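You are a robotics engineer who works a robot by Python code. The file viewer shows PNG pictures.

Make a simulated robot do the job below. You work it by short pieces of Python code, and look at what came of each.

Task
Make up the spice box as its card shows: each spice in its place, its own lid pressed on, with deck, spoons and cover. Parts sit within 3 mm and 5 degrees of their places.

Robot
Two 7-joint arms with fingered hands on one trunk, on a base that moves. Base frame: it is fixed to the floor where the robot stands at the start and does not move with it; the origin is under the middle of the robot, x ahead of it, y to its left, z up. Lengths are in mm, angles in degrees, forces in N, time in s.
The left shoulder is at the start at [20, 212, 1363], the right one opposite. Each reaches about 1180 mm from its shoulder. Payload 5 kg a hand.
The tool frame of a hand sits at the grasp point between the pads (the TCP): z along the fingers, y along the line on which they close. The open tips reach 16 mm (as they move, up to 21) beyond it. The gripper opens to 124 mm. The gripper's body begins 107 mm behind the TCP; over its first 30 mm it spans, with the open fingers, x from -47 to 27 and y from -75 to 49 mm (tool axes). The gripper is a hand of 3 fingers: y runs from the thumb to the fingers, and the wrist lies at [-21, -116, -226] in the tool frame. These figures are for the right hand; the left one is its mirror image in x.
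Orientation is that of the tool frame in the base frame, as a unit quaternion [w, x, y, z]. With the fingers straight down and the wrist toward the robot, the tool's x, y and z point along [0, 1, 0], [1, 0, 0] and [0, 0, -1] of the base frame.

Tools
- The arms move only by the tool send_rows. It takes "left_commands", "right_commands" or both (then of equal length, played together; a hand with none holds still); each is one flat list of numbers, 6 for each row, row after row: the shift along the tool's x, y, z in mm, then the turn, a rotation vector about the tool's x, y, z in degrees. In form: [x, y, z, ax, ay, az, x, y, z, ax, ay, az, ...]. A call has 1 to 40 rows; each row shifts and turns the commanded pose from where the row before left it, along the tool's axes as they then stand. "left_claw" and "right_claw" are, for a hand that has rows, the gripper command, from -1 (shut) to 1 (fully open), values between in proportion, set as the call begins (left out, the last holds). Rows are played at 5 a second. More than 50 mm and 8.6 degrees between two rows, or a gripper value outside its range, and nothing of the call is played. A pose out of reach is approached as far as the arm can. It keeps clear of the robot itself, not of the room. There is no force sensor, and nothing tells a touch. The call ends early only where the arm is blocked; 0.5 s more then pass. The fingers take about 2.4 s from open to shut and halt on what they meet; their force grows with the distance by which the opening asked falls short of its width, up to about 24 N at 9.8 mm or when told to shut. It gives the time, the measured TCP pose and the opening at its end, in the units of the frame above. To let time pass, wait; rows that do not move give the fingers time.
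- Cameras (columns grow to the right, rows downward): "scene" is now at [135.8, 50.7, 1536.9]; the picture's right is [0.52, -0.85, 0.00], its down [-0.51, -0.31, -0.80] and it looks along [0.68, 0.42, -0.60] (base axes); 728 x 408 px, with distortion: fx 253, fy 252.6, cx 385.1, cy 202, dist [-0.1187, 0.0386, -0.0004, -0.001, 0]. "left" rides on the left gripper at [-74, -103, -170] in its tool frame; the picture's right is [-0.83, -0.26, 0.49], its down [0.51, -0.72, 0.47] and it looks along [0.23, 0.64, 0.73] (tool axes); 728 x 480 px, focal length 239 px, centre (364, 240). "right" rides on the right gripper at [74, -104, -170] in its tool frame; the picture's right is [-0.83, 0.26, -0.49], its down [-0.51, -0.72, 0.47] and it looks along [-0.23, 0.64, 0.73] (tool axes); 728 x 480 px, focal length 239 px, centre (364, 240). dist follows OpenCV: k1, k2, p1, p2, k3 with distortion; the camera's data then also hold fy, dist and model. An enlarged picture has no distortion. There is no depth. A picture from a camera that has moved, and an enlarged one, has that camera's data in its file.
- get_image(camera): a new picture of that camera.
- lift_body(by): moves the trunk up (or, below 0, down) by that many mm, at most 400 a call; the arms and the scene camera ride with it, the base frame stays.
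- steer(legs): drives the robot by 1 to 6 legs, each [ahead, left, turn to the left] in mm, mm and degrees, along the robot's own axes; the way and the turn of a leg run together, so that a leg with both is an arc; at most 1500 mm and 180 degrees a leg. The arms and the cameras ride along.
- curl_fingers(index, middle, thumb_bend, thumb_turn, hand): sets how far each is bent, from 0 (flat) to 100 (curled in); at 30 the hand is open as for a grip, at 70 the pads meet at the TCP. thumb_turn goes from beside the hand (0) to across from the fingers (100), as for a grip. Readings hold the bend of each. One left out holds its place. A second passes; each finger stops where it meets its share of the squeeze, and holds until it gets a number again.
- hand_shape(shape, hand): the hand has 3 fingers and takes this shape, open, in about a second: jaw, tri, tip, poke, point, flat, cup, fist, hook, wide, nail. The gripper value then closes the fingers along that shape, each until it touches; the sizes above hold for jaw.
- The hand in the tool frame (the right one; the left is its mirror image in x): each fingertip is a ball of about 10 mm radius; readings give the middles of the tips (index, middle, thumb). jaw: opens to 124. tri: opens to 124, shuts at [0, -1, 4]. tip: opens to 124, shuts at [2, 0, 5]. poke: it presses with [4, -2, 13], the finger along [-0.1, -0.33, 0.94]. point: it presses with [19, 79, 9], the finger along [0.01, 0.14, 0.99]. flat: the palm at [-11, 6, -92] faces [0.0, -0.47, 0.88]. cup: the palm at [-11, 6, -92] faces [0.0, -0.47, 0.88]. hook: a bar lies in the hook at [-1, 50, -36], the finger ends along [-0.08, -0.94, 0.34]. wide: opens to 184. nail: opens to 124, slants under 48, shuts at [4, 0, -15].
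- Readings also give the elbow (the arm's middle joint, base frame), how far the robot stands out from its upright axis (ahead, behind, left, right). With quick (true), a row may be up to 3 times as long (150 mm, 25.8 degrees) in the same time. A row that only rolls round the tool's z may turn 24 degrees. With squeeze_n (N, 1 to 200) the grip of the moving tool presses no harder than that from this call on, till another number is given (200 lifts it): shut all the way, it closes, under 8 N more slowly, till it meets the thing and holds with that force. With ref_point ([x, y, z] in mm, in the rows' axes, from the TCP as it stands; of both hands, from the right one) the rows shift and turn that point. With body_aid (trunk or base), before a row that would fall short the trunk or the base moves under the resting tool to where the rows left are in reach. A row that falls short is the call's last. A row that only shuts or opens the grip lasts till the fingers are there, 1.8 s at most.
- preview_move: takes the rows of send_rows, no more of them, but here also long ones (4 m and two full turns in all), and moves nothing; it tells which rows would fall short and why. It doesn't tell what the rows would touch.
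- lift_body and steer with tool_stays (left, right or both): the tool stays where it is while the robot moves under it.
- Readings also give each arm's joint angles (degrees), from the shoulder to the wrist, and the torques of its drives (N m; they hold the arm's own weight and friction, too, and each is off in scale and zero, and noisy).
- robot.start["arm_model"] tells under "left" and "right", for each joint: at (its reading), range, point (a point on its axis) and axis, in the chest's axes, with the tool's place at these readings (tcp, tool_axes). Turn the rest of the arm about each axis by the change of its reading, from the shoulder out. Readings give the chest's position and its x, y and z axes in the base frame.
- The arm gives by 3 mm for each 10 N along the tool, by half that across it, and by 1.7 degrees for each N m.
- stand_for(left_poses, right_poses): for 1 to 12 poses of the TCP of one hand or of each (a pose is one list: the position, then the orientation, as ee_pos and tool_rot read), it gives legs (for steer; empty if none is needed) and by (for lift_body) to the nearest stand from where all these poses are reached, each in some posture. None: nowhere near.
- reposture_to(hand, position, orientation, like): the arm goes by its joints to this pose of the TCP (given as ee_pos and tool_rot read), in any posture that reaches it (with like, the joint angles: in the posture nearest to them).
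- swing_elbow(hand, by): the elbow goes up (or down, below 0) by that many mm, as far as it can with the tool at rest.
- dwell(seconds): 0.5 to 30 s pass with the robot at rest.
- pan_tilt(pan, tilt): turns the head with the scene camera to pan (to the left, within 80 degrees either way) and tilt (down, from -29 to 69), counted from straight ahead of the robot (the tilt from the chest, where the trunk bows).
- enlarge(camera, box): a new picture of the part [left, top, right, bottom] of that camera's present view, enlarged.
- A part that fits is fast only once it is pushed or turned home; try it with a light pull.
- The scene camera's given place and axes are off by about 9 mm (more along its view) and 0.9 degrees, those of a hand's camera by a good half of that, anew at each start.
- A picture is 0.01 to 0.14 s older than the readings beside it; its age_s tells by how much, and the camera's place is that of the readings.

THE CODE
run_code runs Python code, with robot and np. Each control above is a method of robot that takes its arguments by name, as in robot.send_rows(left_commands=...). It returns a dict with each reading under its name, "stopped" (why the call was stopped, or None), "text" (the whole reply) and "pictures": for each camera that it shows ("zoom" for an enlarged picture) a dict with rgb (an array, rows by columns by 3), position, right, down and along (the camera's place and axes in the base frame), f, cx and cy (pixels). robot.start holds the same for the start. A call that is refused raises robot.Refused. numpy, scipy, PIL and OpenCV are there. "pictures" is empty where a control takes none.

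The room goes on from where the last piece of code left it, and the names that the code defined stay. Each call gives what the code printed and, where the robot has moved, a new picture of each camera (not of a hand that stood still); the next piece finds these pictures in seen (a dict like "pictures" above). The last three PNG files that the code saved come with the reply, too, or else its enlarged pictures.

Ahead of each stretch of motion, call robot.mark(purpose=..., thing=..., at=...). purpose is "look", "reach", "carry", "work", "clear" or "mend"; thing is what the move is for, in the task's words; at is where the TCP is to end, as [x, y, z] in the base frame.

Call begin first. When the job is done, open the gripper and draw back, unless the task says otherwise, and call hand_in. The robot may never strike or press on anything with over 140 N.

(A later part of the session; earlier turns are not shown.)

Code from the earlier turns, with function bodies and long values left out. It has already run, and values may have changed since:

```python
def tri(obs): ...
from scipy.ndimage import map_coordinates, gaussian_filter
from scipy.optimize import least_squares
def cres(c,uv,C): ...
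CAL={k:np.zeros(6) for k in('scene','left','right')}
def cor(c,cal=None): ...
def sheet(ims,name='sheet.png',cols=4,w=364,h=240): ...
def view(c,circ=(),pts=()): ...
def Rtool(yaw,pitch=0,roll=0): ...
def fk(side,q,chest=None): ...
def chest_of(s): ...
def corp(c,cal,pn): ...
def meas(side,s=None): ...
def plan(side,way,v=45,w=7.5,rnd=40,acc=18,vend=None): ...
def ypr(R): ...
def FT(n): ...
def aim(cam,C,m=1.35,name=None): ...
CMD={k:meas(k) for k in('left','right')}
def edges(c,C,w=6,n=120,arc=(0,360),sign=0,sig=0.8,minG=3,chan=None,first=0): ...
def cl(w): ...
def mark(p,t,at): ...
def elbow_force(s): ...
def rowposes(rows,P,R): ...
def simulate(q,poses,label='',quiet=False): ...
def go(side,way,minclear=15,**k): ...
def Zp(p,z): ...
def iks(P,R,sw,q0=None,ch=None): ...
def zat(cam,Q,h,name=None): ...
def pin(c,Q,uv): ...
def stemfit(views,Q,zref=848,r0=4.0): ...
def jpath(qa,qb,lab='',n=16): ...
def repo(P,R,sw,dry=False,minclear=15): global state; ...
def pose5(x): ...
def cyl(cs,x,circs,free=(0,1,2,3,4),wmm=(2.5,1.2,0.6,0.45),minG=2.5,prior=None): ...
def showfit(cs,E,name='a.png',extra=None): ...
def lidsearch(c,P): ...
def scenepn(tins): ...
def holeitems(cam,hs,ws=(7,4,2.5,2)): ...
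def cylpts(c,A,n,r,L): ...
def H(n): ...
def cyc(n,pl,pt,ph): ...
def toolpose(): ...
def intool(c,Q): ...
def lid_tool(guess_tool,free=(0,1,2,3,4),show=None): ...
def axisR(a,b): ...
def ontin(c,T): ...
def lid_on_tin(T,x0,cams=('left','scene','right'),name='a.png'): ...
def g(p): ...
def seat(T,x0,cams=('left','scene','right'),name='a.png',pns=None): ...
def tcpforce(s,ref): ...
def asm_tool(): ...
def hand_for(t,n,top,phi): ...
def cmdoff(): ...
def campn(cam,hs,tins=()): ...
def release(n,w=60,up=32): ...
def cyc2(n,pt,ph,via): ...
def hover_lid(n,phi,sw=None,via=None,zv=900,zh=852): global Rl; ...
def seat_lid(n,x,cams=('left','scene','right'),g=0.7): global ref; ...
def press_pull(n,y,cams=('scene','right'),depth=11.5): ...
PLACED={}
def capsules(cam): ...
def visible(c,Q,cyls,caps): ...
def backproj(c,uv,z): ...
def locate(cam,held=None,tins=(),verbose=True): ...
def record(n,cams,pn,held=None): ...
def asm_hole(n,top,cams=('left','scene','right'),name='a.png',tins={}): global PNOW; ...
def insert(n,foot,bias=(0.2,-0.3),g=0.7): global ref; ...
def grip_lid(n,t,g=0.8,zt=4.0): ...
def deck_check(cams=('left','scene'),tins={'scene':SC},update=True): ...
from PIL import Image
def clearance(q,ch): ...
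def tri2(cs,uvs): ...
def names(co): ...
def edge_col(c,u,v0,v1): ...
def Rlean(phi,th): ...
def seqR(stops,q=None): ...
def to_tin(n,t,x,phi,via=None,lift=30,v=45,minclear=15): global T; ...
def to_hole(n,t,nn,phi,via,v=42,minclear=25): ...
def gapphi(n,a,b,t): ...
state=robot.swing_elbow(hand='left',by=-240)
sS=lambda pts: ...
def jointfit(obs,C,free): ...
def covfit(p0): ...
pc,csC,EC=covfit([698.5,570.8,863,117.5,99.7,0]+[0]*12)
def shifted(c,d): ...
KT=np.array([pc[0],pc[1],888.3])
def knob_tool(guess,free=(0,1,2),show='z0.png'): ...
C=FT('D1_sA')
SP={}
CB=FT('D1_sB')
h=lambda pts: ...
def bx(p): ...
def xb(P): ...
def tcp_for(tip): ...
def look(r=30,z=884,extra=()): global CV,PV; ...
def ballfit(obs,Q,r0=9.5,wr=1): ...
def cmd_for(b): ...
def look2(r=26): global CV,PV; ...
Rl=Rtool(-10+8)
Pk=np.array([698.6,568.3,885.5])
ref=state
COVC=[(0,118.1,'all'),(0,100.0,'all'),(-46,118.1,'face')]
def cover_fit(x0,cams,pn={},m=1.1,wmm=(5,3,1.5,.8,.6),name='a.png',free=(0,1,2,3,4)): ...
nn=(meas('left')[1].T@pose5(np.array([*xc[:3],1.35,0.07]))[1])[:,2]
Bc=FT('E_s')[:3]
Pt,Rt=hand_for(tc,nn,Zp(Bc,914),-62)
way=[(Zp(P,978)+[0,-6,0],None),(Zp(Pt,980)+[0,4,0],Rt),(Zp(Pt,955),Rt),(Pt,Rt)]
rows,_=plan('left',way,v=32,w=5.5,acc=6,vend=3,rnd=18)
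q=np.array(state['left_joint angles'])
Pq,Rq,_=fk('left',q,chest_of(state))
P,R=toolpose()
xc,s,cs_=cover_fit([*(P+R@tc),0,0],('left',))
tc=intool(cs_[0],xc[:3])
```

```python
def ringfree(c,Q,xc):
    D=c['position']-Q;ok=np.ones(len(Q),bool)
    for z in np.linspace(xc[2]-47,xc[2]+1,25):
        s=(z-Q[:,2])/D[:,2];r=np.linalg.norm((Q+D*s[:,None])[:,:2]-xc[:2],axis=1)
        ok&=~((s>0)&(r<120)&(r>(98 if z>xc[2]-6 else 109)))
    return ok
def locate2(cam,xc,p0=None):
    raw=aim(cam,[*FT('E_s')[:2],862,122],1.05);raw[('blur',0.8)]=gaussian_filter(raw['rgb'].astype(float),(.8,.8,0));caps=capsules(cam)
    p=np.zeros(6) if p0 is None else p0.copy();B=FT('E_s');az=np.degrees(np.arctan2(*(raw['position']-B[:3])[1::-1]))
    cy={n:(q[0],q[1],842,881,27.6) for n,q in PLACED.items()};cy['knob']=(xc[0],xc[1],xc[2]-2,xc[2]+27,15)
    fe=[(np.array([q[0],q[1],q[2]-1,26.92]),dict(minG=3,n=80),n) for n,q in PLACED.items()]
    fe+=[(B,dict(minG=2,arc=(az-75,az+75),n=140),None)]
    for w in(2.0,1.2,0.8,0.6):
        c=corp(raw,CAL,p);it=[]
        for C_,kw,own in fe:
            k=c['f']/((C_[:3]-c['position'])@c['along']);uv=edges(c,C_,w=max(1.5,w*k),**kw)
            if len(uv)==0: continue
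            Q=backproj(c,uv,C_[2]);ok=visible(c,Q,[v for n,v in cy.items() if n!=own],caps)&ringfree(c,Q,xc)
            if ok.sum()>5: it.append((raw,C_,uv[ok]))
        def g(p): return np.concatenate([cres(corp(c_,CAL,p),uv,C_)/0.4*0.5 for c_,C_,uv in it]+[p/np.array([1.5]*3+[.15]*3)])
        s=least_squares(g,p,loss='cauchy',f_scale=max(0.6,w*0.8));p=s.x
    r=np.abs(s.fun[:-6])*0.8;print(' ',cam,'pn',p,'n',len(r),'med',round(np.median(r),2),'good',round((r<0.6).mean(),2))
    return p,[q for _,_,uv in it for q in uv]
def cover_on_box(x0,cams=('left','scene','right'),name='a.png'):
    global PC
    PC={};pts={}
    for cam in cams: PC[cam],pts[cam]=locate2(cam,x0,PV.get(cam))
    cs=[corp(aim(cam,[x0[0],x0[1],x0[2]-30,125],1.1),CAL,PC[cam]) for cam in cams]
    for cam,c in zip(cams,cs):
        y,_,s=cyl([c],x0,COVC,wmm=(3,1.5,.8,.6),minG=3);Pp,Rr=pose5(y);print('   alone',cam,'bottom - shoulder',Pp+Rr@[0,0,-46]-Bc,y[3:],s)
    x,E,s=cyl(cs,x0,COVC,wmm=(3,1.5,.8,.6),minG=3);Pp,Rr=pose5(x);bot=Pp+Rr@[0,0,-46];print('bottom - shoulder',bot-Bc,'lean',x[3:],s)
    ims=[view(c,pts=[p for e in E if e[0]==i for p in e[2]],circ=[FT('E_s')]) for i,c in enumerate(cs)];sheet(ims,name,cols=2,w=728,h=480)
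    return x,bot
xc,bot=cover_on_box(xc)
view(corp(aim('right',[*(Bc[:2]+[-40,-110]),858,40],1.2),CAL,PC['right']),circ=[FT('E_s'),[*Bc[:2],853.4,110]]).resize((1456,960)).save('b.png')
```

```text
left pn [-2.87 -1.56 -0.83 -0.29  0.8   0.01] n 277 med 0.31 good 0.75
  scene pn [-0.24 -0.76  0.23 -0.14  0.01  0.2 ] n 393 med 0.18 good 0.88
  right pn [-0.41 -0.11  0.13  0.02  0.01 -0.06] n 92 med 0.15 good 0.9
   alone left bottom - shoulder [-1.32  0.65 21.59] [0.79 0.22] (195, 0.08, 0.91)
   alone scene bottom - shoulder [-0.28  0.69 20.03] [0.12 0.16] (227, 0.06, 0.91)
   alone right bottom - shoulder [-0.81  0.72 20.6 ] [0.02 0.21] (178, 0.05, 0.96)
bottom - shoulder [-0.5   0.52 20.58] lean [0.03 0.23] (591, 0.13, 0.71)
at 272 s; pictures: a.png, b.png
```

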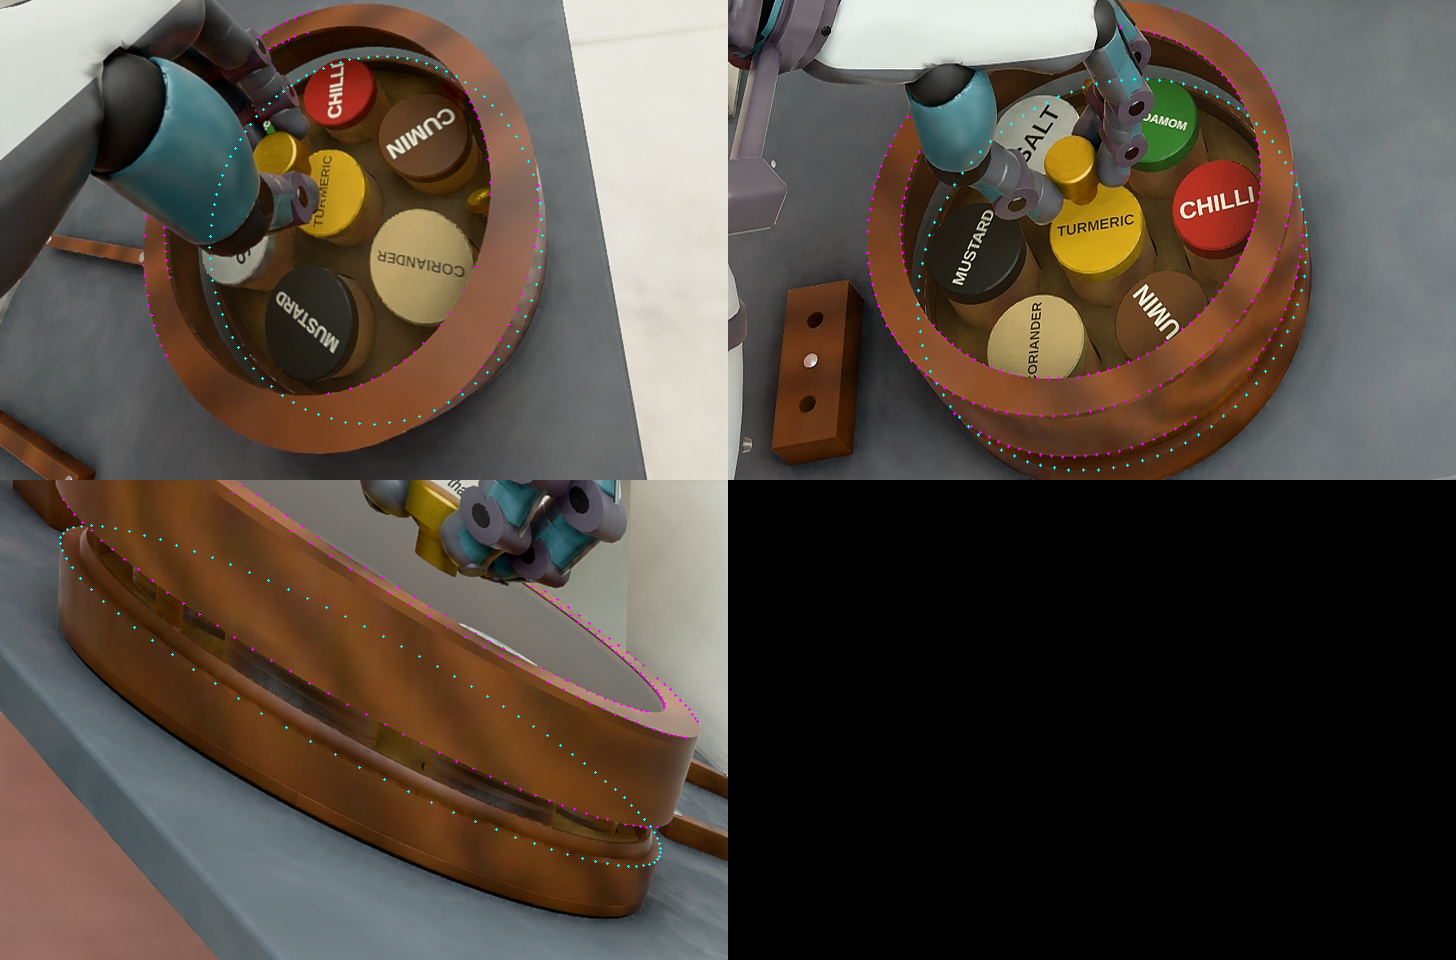

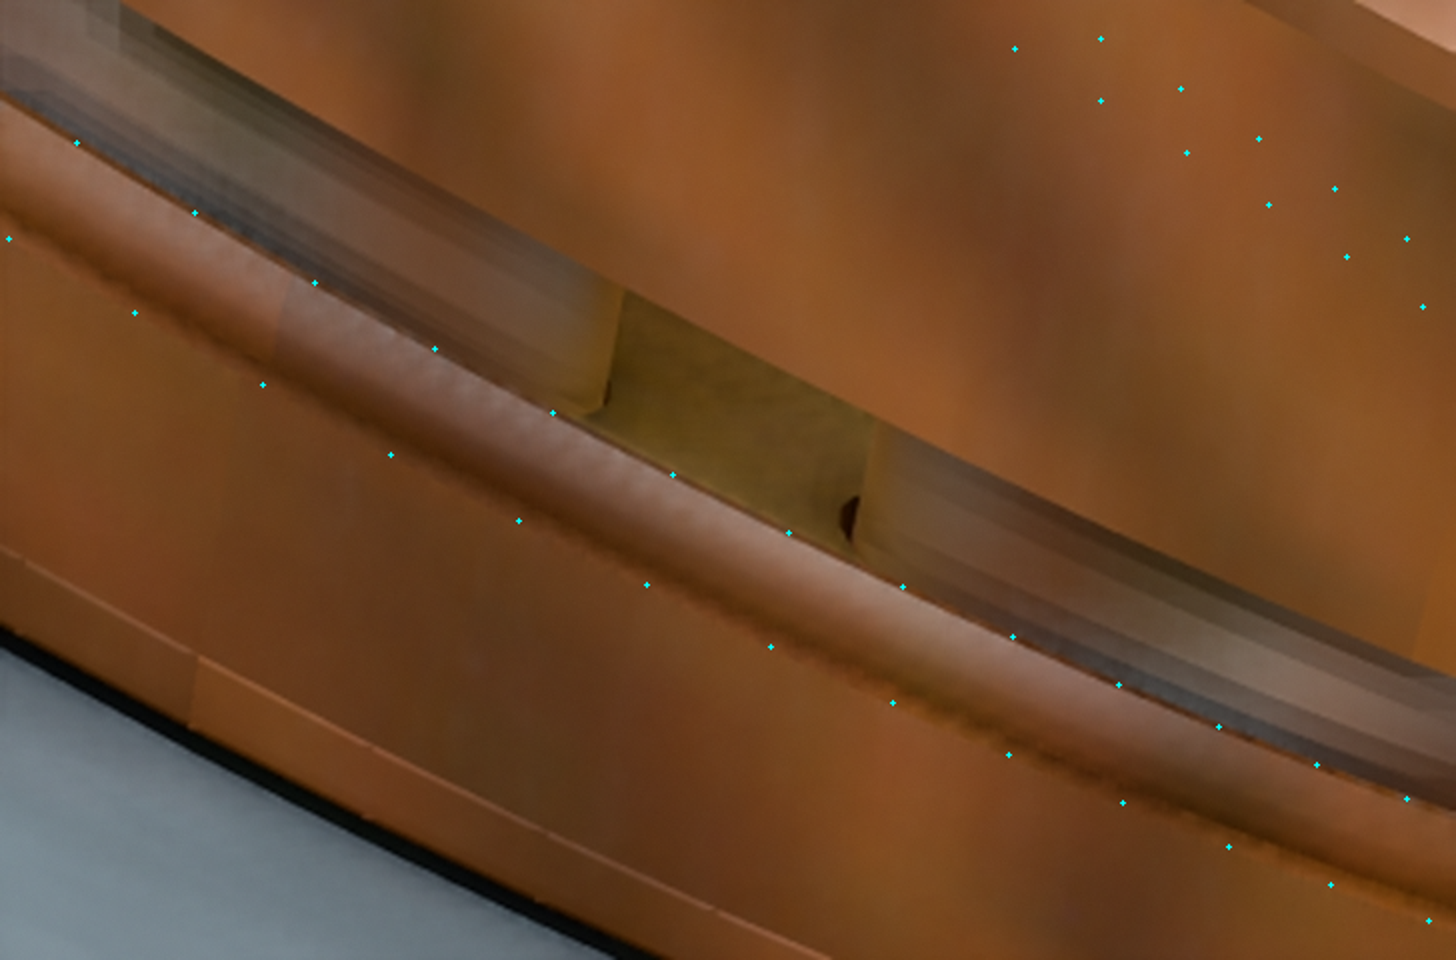

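```python
P=CMD['left'][0].copy();d=(Bc[:2]-bot[:2])*0.6;dz=bot[2]-Bc[2];ref=state
mark('work','cover',P+[*d,-dz])
go('left',[(P+[*d,-4],None),(P+[*d,-dz-0.3],None)],v=3.2,acc=1.6,vend=0.9,rnd=1);print('force',tcpforce(state,ref))
xc,bot=cover_on_box(np.array([*Bc[:2],Bc[2]+46.6,0,0]))
```

```text
t=274.4 stopped=None left P=[734.3 206.9 916.7] ypr=[-54.     1.45   0.01] meas-cmd=[-0.33 -0.17  0.79] w=18.5 elbow(room)=[356. 359. 924.] q=[5.1, 23.2, 12.8, 127.8, 51.7, -91.1, -31.5]
  tips [[-7.9, 16.8, 4.0], [15.3, 17.2, 5.5], [0.5, -20.8, 3.3]] chest [224.6, 4.6, 1366.6]
force [ 1.03 -0.24  2.99]
  left pn [-0.45 -0.08 -0.86 -0.06  0.58  0.07] n 266 med 0.18 good 0.88
  scene pn [ 0.27 -3.96 -2.39 -0.36  0.03  0.09] n 300 med 0.2 good 0.82
  right pn [ 1.78 -2.79  3.81  0.01 -0.31 -0.27] n 318 med 0.42 good 0.6
   alone left bottom - shoulder [-0.32  0.73  0.31] [0.42 0.26] (198, 0.06, 0.96)
   alone scene bottom - shoulder [-1.23  0.25  1.95] [0.32 0.22] (210, 0.05, 0.92)
   alone right bottom - shoulder [ 1.04  4.8  -0.93] [0.11 0.32] (176, 0.04, 0.93)
bottom - shoulder [-0.1   0.66  0.01] lean [0.14 0.35] (593, 0.18, 0.65)
at 274 s; pictures: scene, left, a.png
```

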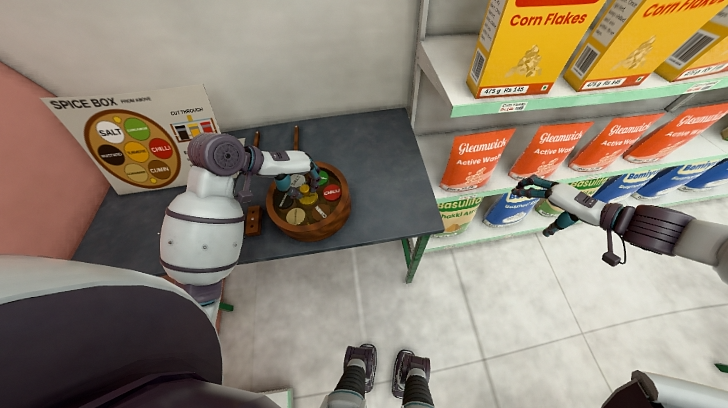

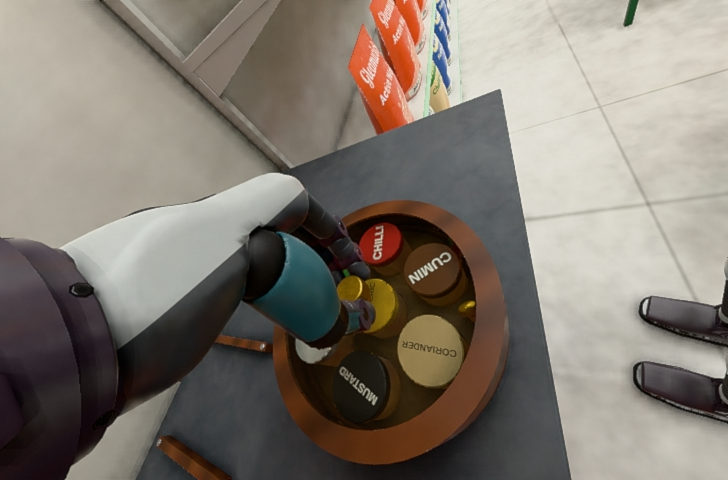

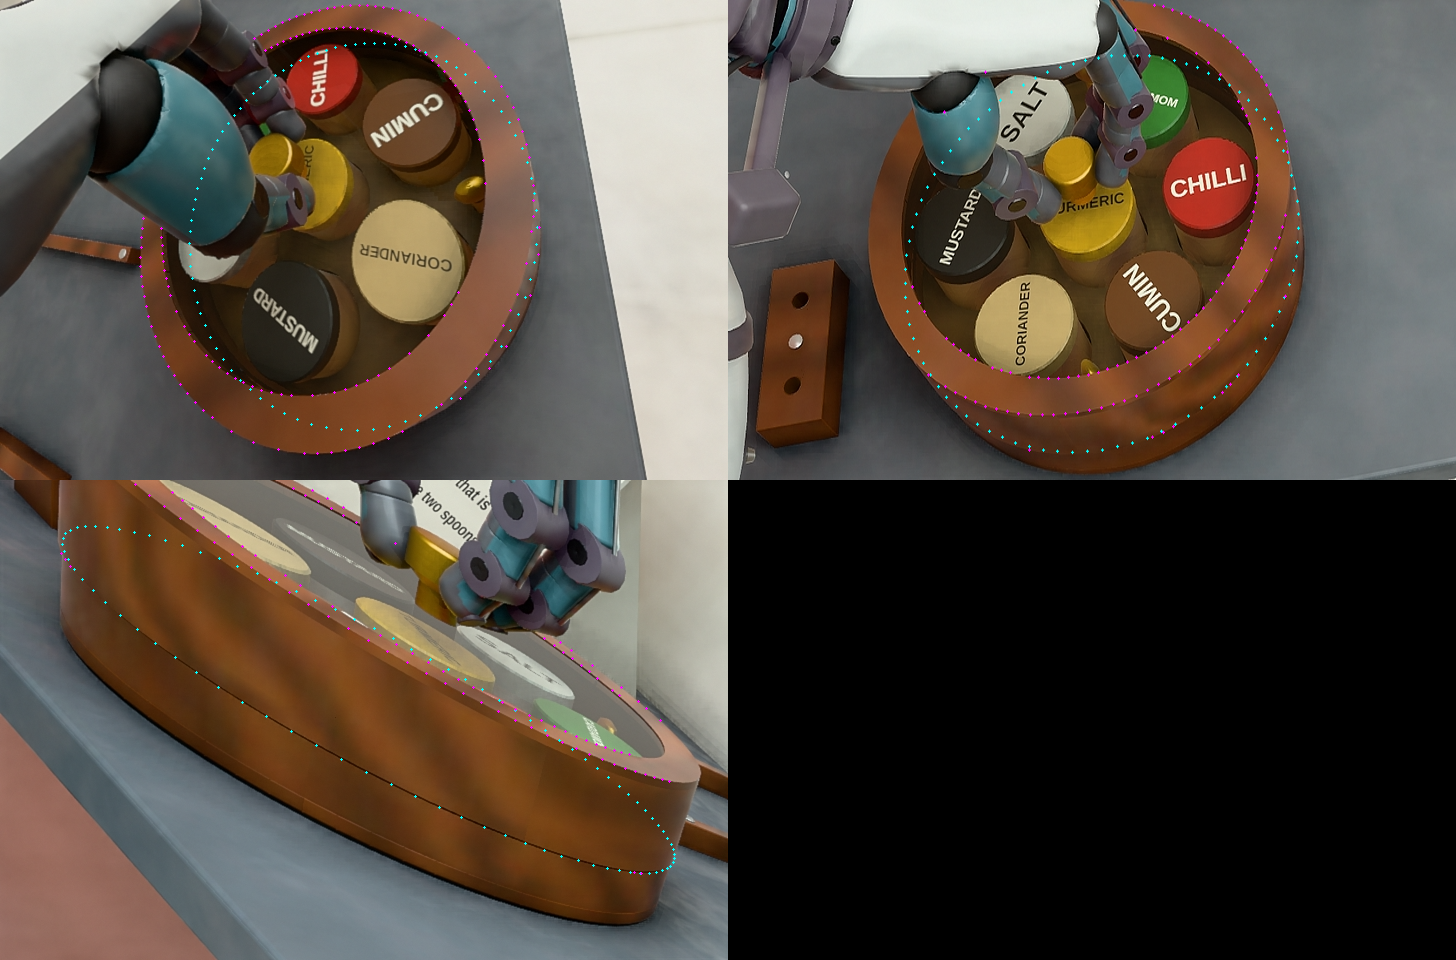

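```python
P=CMD['left'][0].copy();Pend=np.array([700,320,1020.]);mark('clear','cover',Pend)
way=[(Zp(P,965),None),(Pend,None)]
rows,_=plan('left',way,v=34,acc=7,vend=10,rnd=30);q=np.array(state['left_joint angles']);Pq,Rq,_=fk('left',q,chest_of(state));simulate(q,rowposes(rows,Pq,Rq),'plan')
go('left',[(P+[0,0,-0.5],None)],claw=cl(40),hold=3,v=1,acc=1)
go('left',way,claw=1,v=34,acc=7,vend=10,rnd=30)
```

```text
plan q [   4   31   31  132   69 -102  -31] elbow [371 421 959] near {} limit j4 12
t=276.4 stopped=None left P=[734.2 207.3 915.3] ypr=[-54.     1.34   0.05] meas-cmd=[-0.43  0.23 -0.11] w=40.3 elbow(room)=[356. 359. 924.] q=[5.1, 23.2, 12.7, 127.8, 51.6, -91.1, -31.5]
  tips [[-8.3, 29.9, 5.5], [16.0, 29.6, 5.4], [-0.2, -30.8, 3.6]] chest [224.6, 4.8, 1366.6]
t=278.7 stopped=None left P=[ 699.4  320.  1018.9] ypr=[-54.     1.34   0.05] meas-cmd=[-0.6  0.  -1.1] w=121.7 elbow(room)=[360. 452. 980.] q=[1.3, 34.6, 29.9, 131.7, 70.7, -97.2, -29.1]
  tips [[-8.0, 70.9, 4.6], [16.0, 71.0, 5.0], [-0.3, -72.7, 1.4]] chest [224.0, 5.9, 1366.7]
at 279 s; pictures: scene, left
```

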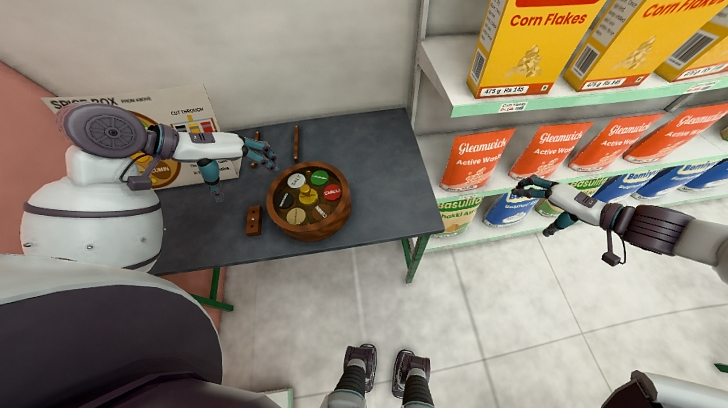

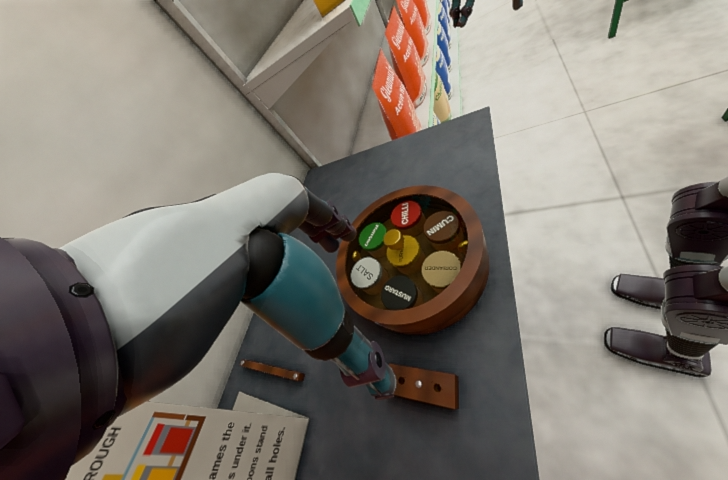

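```python
print(elbow_force(state)[0])
xc=np.array([*Bc[:2],Bc[2]+46,0,0]);PC={}
for cam in('scene','left'): PC[cam],_=locate2(cam,xc,PV.get(cam))
for cam in('scene','left','right'):
    c=corp(aim(cam,[*Bc[:2],865,125],1.1),CAL,PC.get(cam,PV['right']));y,E,s=cyl([c],xc,COVC[:2],wmm=(3,1.5,.8,.6),minG=3);print(cam,'cover top - shoulder',y[:3]-Bc,'lean',y[3:],s)
ax=lambda Cc:[[Cc[0],Cc[1],z,0.5] for z in(860,870,879.8)]
cF=corp(aim('scene',[*Bc[:2],872,122],1.05),CAL,PC['scene']);view(cF).resize((1456,818),Image.LANCZOS).save('a.png')
ims=[]
for Cc in(C,CB):
    for cam in('scene','left'):
        c=corp(aim(cam,[Cc[0],Cc[1],872,14],1.6),CAL,PC[cam]);SP[(cam,Cc[0]>740)]=c;ims.append(view(c,circ=ax(Cc)))
sheet(ims,'b.png',cols=2,w=728,h=440)
view(cor(aim('right',[*Bc[:2],858,125],1.05))).resize((1456,960),Image.LANCZOS).save('c.png')
```

```text
[ 1.94  0.57 -0.44  1.62]
  scene pn [ 0.07 -2.41 -1.69 -0.25  0.02  0.15] n 464 med 0.17 good 0.87
  left pn [ 0.12 -1.11 -0.72 -0.18  0.29  0.08] n 436 med 0.19 good 0.9
scene cover top - shoulder [-0.51  0.49 46.77] lean [ 0.19 -0.07] (231, 0.04, 0.98)
left cover top - shoulder [ 0.14  0.47 45.68] lean [ 0.16 -0.15] (219, 0.04, 0.98)
right cover top - shoulder [-0.08  1.   45.61] lean [0.12 0.16] (163, 0.04, 0.97)
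at 279 s; pictures: a.png, b.png, c.png
```

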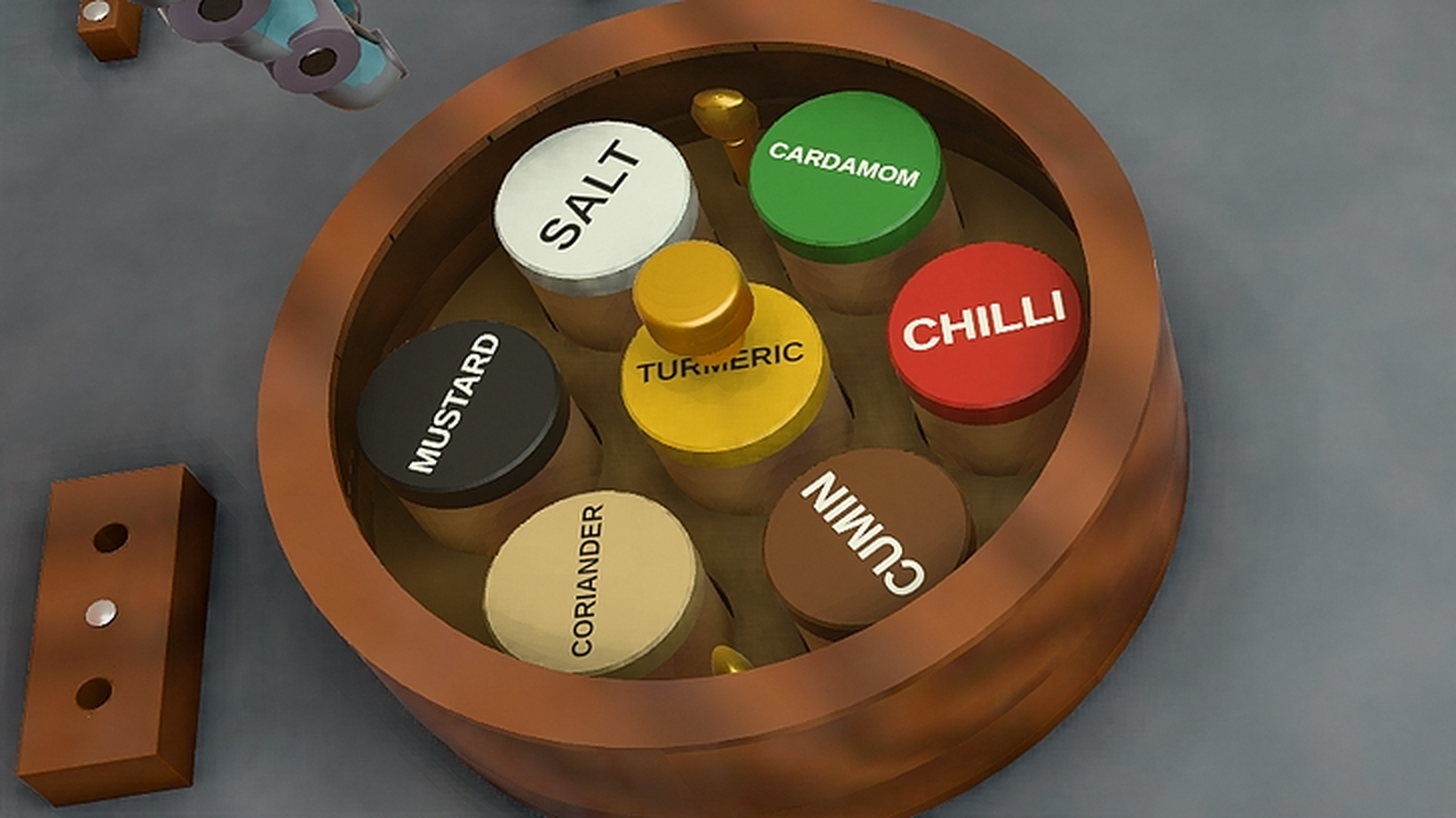

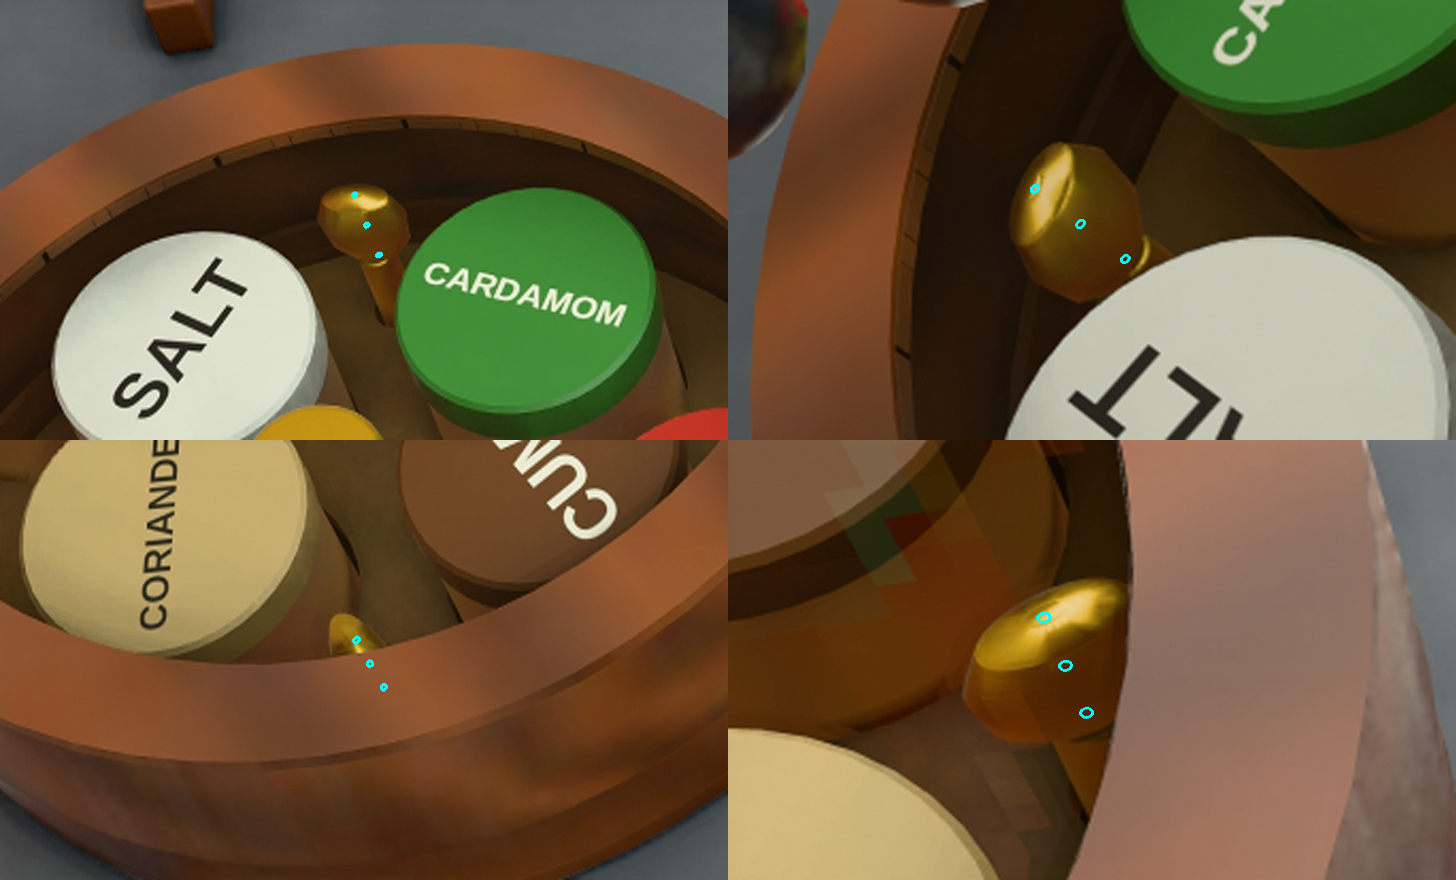

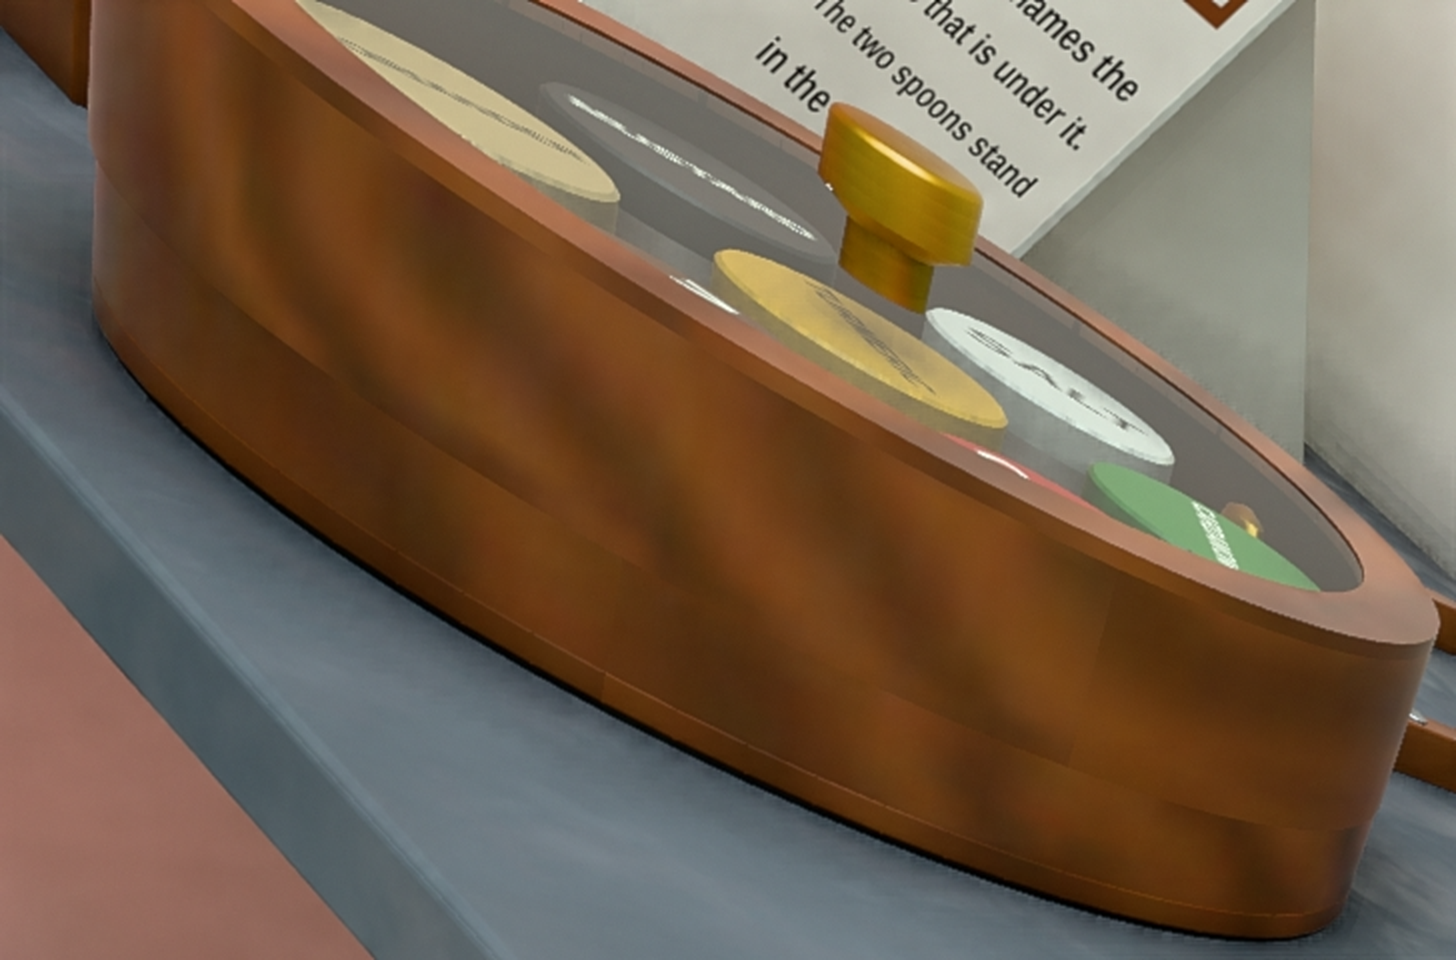

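Request:
hand_in()

```text
Handed in.
```

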